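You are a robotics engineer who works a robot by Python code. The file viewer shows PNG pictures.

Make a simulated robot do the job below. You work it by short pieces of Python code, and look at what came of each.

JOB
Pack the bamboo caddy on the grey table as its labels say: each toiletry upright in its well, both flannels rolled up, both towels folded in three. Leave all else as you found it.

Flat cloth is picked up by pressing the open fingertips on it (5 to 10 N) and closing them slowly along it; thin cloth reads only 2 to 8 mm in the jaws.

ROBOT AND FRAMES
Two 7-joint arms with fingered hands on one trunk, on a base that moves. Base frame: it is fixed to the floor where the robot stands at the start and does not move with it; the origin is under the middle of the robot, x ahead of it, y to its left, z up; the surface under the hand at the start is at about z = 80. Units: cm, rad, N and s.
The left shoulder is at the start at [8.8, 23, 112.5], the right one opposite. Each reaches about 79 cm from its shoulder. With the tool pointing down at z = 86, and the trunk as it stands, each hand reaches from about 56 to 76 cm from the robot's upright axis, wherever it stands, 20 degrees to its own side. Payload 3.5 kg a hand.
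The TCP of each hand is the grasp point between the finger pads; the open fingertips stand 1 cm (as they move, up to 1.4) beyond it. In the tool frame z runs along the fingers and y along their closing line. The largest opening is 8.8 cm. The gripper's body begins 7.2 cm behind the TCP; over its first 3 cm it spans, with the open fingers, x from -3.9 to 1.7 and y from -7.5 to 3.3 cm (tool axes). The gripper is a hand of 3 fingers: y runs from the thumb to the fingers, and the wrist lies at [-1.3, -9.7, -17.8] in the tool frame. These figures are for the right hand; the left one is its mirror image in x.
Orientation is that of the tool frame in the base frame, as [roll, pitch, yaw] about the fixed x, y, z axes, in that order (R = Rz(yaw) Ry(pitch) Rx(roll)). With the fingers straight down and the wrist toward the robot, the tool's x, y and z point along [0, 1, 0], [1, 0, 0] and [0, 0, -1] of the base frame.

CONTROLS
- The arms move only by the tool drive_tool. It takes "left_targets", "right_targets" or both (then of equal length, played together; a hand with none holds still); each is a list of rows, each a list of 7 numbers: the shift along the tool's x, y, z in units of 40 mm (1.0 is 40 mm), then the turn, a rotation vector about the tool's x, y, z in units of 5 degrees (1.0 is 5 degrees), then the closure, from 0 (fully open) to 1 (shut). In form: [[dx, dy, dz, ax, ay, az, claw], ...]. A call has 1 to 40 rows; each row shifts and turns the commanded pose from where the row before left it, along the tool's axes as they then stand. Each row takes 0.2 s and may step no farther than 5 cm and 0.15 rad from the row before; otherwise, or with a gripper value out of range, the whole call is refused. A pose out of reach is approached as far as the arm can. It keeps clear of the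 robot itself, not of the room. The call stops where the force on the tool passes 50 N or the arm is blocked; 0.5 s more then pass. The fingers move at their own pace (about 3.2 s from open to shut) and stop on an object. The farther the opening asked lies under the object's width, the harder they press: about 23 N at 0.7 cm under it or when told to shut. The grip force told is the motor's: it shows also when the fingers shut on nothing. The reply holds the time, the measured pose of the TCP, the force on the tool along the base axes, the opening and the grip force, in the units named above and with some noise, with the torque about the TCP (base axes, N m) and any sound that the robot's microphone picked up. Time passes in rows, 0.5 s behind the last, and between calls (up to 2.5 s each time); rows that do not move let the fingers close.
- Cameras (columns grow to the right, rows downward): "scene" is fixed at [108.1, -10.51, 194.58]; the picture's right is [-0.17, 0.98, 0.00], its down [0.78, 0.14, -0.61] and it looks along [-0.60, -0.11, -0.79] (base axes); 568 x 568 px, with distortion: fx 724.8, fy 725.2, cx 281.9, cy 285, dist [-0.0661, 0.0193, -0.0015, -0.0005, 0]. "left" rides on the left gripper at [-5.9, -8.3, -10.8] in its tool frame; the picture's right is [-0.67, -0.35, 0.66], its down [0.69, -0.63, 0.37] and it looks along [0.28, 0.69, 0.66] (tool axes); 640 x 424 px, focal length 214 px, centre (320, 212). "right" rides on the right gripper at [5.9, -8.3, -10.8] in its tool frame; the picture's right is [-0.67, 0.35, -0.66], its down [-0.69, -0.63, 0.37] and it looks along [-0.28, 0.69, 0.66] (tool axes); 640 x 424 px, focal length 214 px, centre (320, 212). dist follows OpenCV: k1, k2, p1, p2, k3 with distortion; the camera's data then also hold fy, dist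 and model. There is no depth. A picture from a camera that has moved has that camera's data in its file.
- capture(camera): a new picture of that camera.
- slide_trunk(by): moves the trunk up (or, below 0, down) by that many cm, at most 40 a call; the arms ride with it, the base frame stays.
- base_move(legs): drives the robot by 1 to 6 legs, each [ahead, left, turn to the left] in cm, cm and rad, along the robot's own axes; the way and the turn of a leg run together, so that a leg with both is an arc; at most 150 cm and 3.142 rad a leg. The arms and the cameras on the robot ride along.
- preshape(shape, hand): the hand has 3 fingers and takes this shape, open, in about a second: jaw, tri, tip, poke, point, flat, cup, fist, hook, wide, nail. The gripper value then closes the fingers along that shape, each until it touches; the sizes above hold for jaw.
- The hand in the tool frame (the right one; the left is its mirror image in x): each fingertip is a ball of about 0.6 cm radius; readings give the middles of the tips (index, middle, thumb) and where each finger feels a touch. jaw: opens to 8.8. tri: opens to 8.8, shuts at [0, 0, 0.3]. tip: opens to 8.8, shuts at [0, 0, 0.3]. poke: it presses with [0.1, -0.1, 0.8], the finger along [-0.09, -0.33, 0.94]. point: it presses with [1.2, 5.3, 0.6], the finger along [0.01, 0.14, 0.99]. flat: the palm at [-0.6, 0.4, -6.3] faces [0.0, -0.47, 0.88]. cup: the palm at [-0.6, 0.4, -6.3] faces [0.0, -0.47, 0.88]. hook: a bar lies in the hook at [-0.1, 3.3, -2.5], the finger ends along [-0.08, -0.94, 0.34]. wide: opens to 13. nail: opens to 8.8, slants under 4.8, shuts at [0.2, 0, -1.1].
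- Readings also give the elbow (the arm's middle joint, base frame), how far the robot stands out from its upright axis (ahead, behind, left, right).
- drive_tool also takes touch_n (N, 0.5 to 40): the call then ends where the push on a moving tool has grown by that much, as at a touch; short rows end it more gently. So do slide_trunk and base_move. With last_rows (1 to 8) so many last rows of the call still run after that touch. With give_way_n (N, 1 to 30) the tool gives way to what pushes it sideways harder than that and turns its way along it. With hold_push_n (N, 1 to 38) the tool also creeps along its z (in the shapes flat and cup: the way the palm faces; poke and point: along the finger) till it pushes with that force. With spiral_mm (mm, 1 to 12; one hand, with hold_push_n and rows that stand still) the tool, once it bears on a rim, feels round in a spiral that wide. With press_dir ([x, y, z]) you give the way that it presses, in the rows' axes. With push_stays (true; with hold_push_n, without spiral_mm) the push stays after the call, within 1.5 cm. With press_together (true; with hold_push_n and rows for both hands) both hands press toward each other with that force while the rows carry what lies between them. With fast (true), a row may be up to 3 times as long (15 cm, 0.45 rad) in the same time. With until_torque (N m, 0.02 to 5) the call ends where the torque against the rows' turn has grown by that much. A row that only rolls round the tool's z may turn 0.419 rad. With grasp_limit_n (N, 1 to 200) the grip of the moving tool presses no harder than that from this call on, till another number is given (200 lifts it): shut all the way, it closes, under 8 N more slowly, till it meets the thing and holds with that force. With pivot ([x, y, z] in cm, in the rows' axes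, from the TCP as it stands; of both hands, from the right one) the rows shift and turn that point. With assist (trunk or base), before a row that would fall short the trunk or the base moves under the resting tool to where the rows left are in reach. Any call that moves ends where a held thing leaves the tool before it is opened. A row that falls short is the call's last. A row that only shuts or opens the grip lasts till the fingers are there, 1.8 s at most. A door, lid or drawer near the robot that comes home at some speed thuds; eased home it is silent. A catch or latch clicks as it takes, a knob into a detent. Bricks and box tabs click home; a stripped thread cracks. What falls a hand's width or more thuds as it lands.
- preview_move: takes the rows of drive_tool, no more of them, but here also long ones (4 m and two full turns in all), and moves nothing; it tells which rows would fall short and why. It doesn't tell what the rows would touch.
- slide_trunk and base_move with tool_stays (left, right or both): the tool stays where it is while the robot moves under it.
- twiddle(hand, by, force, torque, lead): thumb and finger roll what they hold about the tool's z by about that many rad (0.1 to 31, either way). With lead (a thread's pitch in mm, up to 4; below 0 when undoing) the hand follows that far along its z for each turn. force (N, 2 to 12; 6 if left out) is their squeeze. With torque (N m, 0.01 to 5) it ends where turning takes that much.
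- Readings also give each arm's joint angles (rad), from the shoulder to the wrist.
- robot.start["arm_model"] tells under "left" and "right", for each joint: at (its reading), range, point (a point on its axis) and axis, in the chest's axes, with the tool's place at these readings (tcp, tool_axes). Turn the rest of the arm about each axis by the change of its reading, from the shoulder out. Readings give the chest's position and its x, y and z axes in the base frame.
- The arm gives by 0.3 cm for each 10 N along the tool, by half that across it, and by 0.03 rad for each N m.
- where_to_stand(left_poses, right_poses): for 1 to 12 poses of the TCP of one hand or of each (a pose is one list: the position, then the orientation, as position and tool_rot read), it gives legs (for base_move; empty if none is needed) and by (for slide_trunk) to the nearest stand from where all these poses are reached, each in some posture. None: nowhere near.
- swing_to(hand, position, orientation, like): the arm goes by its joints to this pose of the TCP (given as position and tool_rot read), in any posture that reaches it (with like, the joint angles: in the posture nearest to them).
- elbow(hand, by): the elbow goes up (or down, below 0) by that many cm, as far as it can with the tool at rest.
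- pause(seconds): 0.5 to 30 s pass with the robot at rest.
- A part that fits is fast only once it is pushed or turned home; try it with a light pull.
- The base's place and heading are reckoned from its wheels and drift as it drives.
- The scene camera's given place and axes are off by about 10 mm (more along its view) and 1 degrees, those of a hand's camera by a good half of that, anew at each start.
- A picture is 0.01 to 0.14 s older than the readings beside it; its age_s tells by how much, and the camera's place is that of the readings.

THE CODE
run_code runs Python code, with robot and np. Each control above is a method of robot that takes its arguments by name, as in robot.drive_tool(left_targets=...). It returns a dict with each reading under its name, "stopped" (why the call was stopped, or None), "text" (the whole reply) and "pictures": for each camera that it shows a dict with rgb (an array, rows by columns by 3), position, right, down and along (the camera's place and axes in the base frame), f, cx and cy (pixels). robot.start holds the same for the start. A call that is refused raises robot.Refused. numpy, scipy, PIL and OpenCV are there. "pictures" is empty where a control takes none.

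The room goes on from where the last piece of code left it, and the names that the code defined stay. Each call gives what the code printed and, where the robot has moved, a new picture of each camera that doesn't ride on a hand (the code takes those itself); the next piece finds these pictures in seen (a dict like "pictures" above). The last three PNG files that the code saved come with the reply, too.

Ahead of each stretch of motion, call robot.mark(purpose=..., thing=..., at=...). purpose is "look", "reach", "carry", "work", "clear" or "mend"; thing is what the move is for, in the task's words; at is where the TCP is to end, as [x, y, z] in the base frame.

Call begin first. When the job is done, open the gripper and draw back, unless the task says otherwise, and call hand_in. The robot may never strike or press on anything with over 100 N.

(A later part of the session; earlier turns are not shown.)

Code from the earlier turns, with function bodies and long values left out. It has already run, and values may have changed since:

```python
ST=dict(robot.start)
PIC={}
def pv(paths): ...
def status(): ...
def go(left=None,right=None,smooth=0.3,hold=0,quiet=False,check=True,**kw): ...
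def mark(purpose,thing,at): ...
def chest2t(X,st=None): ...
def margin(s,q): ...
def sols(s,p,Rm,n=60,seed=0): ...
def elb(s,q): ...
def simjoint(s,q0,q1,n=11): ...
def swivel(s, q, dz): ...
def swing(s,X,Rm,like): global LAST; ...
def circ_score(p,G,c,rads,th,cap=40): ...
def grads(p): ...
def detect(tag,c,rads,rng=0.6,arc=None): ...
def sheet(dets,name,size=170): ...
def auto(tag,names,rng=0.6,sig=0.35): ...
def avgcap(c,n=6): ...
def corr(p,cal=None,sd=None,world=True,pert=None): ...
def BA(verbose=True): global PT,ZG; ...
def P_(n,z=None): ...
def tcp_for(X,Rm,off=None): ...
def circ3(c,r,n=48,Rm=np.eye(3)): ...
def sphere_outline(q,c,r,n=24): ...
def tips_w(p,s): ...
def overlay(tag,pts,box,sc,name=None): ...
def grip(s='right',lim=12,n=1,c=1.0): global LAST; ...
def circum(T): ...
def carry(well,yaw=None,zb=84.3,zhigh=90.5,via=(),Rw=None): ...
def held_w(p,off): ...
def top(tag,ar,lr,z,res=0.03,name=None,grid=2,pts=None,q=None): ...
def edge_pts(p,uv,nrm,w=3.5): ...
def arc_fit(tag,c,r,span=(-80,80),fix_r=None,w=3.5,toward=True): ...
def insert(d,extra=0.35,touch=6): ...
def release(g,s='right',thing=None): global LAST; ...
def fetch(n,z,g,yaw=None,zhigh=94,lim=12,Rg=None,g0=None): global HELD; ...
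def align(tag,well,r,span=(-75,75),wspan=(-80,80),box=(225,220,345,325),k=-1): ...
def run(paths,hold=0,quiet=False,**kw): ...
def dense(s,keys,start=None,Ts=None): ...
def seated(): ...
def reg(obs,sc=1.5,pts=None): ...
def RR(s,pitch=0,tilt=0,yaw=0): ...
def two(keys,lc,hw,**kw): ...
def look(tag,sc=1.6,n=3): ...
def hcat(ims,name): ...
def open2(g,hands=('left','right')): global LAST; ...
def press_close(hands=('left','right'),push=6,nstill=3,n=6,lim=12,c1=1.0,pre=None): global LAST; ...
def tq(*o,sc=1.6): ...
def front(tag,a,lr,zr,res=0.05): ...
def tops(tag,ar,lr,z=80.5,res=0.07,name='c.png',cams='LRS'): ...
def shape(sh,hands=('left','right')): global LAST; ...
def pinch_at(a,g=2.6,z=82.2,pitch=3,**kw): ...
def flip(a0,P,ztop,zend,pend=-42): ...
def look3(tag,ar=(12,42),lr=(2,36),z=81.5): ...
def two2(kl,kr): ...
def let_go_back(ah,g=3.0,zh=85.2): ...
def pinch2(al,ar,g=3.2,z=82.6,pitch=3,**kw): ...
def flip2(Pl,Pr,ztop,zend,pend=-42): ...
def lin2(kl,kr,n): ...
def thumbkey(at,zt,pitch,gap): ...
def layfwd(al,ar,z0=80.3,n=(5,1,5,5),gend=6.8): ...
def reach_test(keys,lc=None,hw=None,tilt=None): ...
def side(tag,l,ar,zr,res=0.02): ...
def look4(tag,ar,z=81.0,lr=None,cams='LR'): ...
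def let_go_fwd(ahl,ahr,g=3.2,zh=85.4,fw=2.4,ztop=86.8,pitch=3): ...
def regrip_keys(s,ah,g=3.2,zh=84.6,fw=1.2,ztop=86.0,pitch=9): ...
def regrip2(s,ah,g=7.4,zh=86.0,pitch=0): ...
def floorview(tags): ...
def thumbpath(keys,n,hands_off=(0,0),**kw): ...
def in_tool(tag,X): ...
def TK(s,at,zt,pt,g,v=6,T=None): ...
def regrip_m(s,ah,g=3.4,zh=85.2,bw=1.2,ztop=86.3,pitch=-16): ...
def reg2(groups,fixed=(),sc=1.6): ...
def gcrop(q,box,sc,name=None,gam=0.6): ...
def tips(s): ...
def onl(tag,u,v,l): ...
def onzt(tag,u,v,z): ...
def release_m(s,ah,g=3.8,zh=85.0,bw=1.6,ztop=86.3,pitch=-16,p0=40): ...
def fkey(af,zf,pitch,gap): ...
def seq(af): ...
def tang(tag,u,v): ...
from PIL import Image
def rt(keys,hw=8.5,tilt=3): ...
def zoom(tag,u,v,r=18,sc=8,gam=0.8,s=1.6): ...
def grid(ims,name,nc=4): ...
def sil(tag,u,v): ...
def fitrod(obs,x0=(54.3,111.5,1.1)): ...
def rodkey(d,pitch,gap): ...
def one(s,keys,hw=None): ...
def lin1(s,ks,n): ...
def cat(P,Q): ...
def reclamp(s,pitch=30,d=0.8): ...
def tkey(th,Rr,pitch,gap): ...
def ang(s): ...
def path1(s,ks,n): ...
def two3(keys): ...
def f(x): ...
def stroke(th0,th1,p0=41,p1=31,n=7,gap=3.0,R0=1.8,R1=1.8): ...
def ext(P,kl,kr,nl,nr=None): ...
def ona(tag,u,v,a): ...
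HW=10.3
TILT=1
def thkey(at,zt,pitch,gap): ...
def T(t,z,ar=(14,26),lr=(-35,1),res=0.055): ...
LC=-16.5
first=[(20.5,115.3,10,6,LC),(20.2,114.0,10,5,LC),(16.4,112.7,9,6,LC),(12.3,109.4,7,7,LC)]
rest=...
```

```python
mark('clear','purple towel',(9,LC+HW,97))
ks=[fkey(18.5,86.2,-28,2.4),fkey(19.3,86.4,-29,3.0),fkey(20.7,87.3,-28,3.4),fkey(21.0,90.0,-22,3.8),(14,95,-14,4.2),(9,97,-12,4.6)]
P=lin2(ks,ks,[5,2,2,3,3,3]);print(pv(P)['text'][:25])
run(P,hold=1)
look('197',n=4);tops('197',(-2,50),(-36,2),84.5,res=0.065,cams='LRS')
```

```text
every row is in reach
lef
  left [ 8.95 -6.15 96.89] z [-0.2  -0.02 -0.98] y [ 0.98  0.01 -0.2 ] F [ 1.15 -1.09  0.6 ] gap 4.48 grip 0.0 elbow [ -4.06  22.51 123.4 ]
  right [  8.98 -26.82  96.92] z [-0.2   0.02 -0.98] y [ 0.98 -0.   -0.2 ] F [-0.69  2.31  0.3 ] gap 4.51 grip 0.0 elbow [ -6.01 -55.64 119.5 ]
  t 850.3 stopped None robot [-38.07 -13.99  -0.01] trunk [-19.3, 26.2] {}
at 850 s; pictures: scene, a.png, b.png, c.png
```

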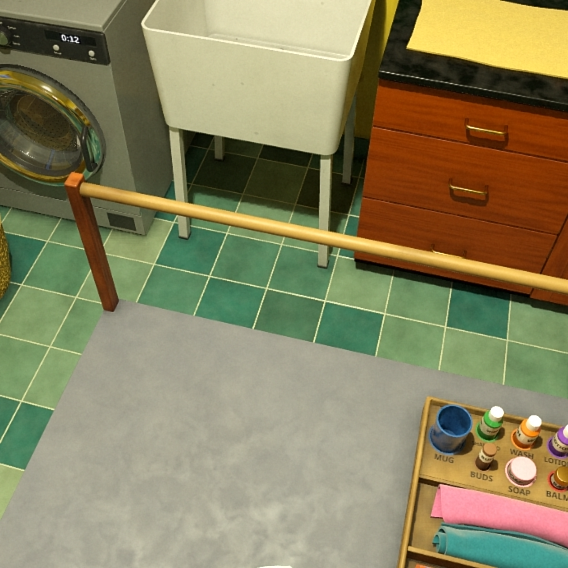

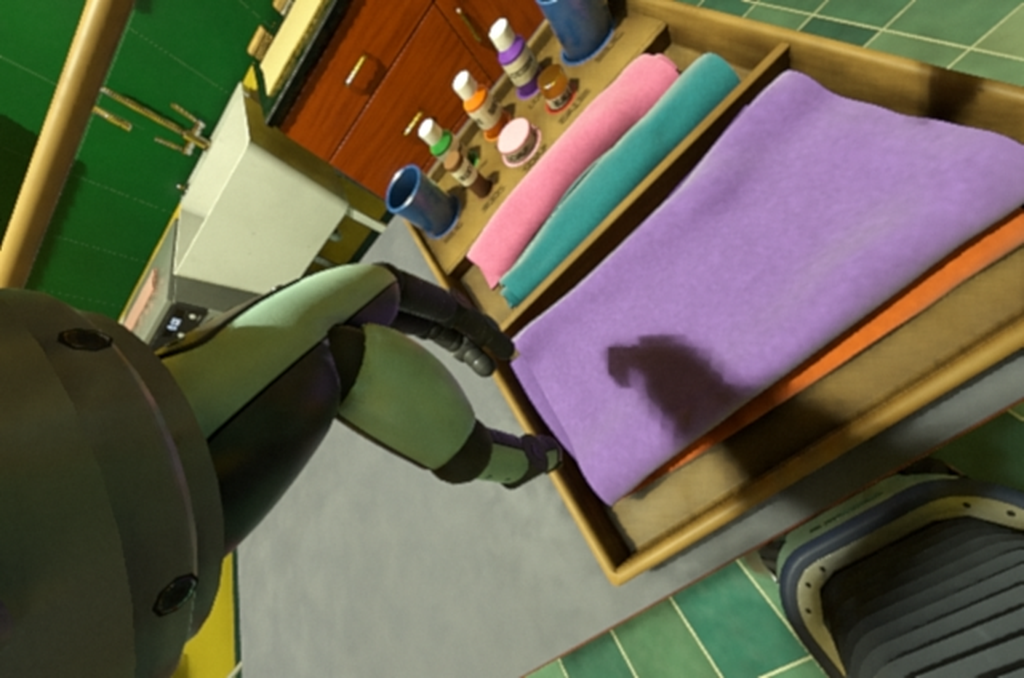

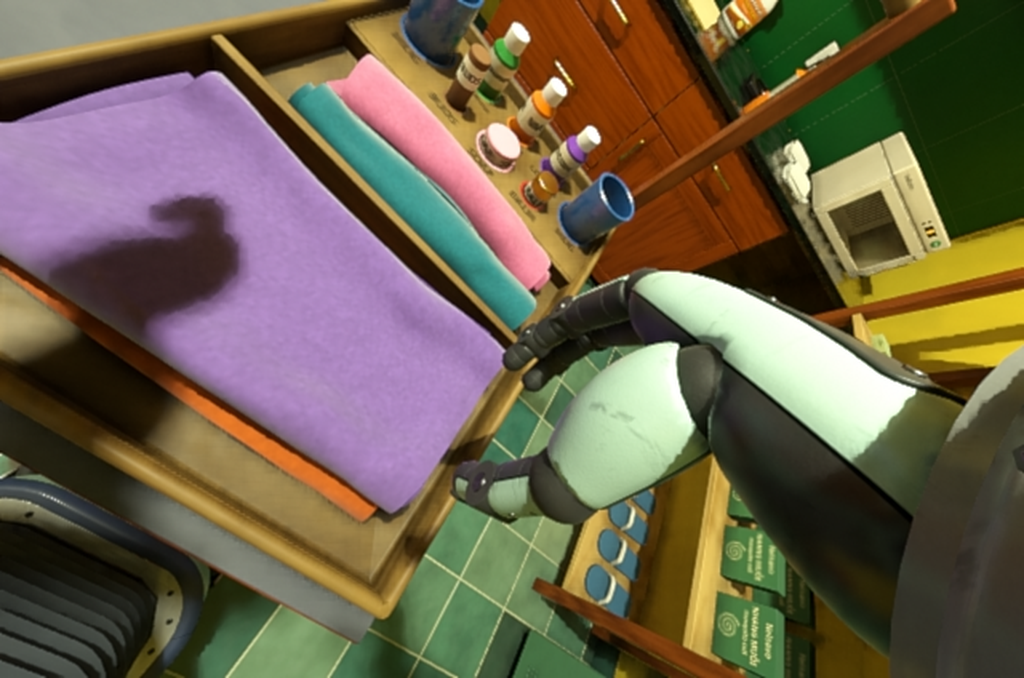

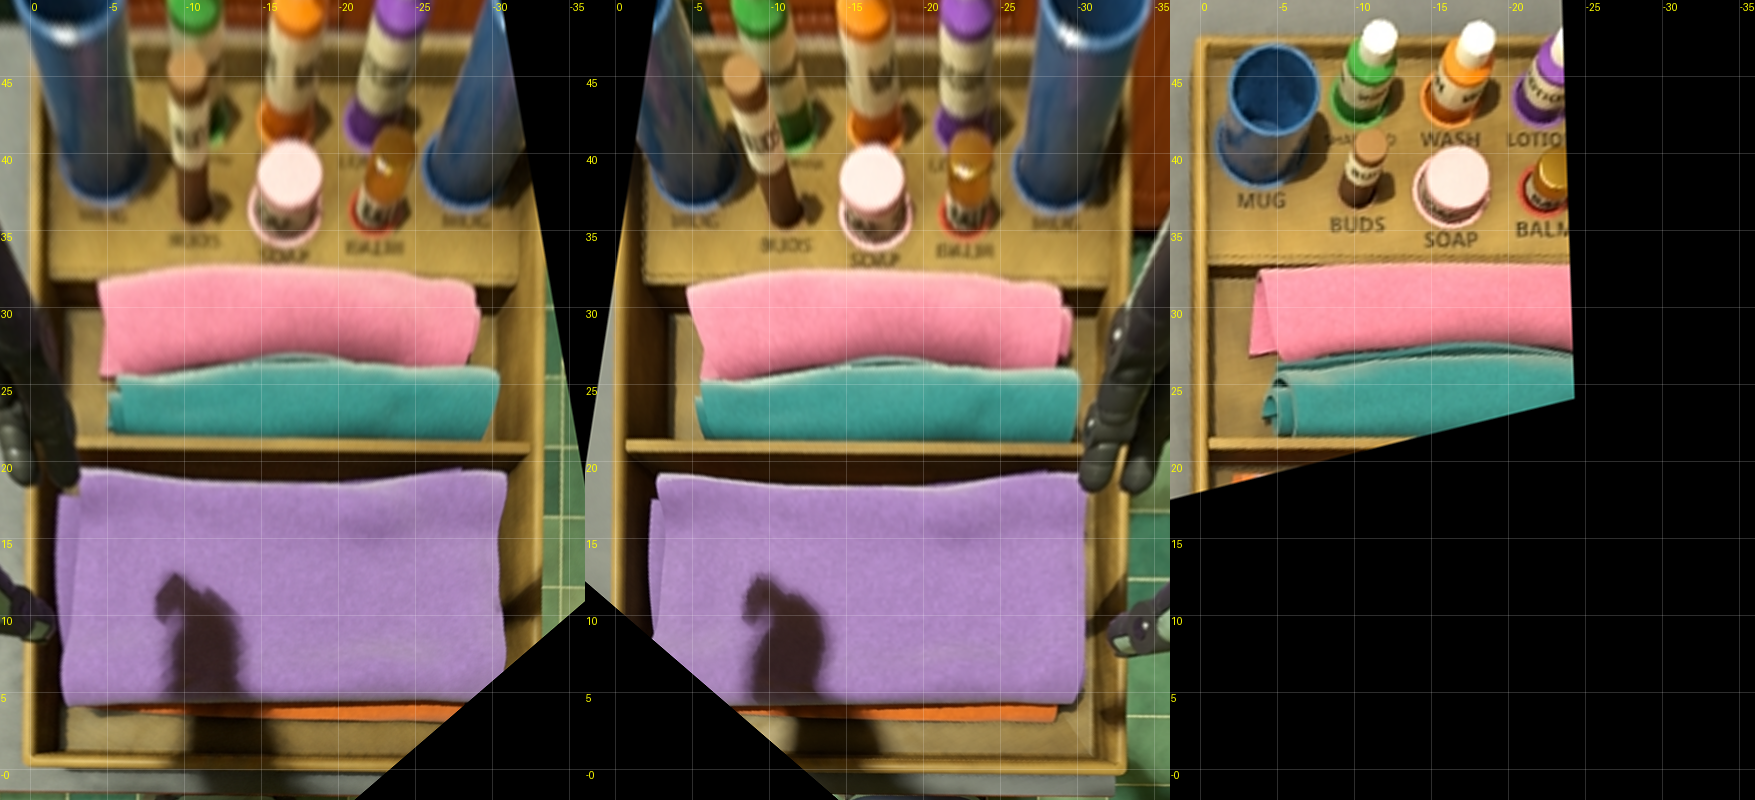

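```python
mark('clear','bamboo caddy',(3.5,LC+13,105))
go(**two([(3.5,105,-10,8.8,12)],LC,13,tilt=TILT),smooth=0.4,hold=2)
look('198',n=5);gcrop(PIC['S198'],(390,380,568,568),5.5,'c.png',0.9)
```

```text
left [  3.54  -3.45 105.02] z [-0.17 -0.02 -0.98] y [ 0.98 -0.   -0.17] F [ 2.55 -1.92  0.2 ] gap 8.23 grip 0.0 elbow [ -9.29  26.01 128.3 ]
  right [  3.53 -29.52 105.01] z [-0.18  0.02 -0.98] y [ 0.98  0.   -0.18] F [-0.1   0.49  0.3 ] gap 8.23 grip 0.0 elbow [-11.08 -58.75 124.5 ]
  t 852.2 stopped None robot [-38.07 -13.99  -0.01] trunk [-19.3, 26.2] {'left_mean force': [-2.0, 2.26, 0.16], 'right_mean force': [0.12, -0.38, 0.26]}
at 852 s; pictures: scene, a.png, b.png, c.png
```

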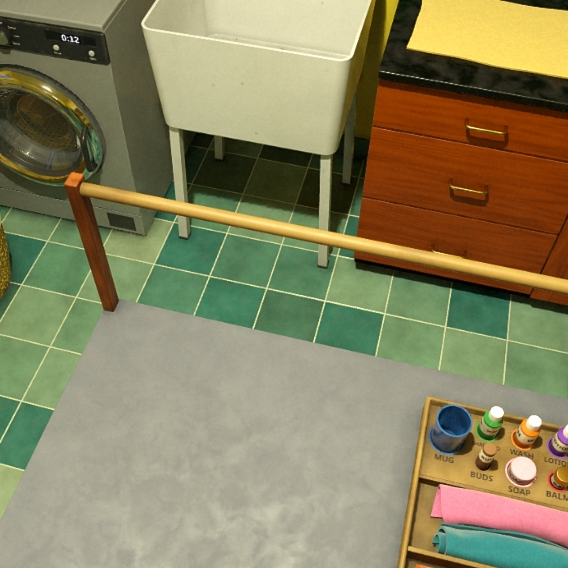

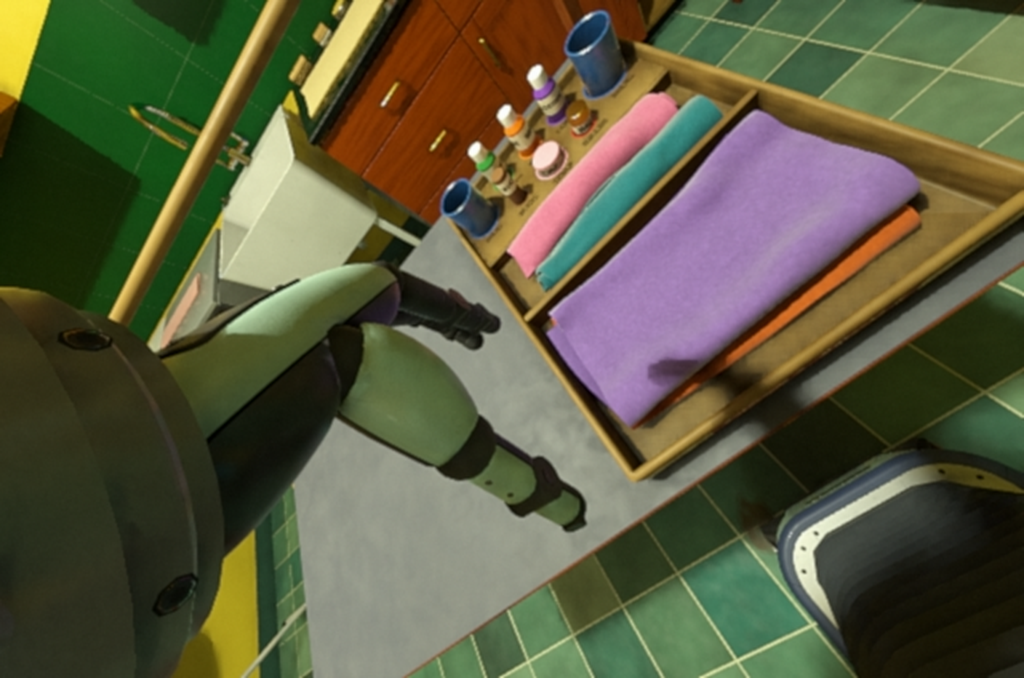

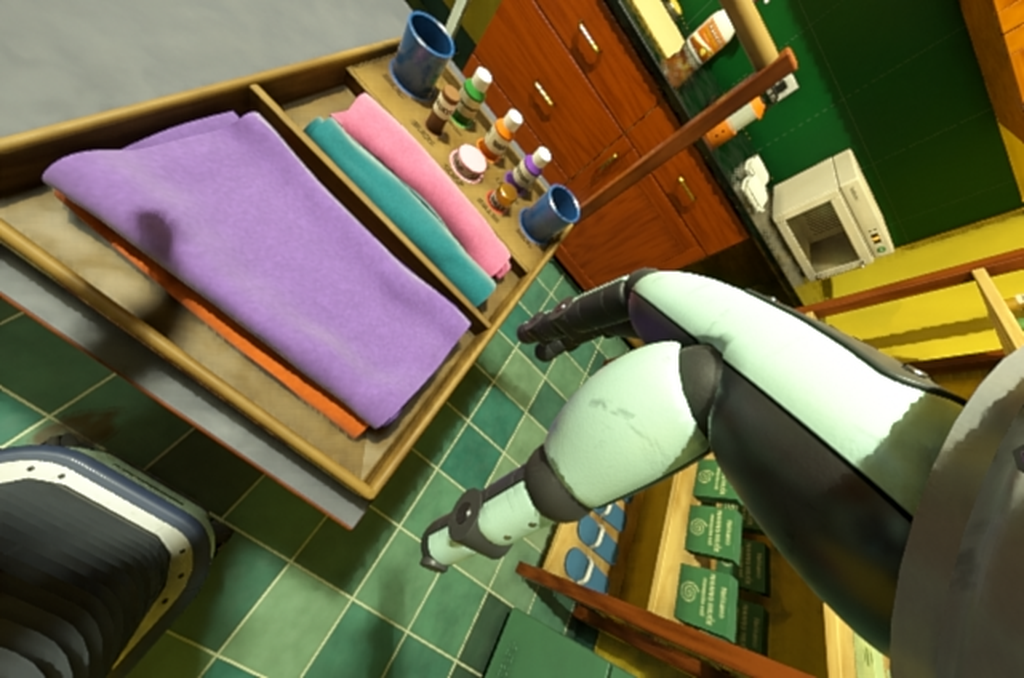

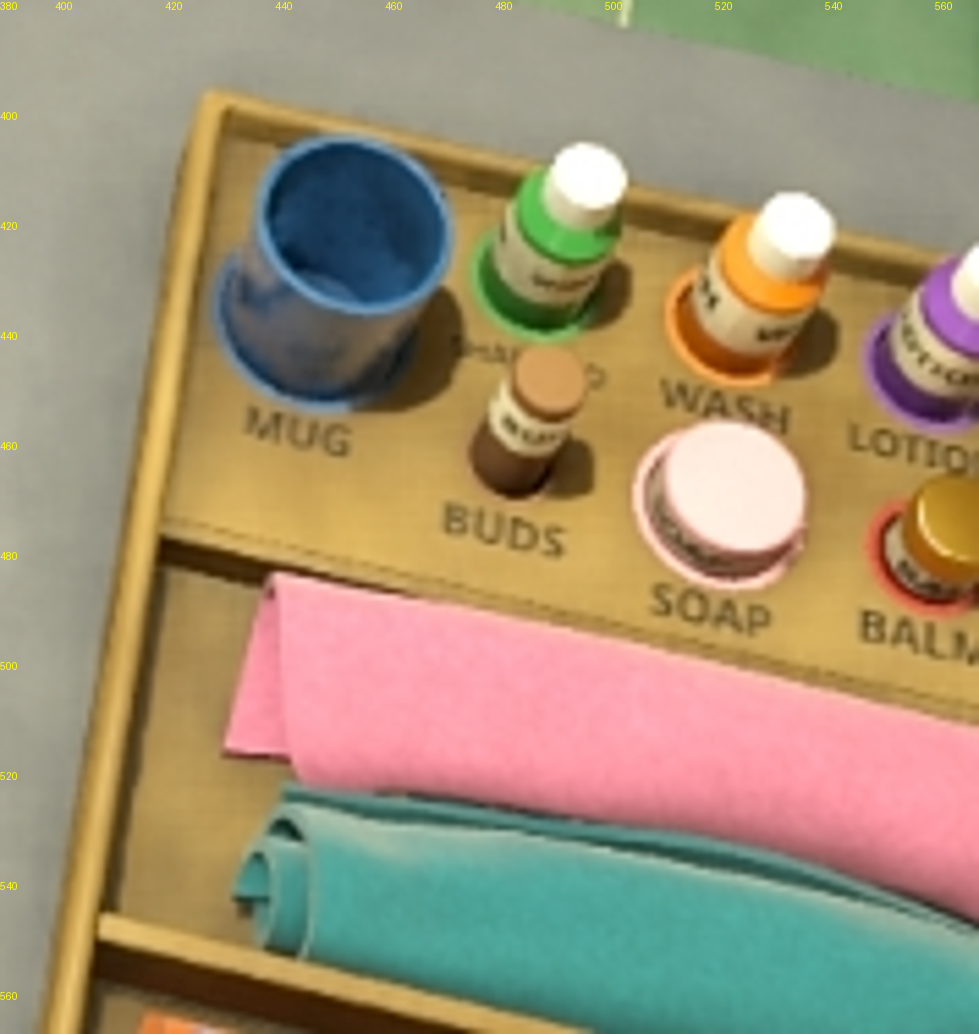

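Request:
hand_in()

```text
Handed in.
```

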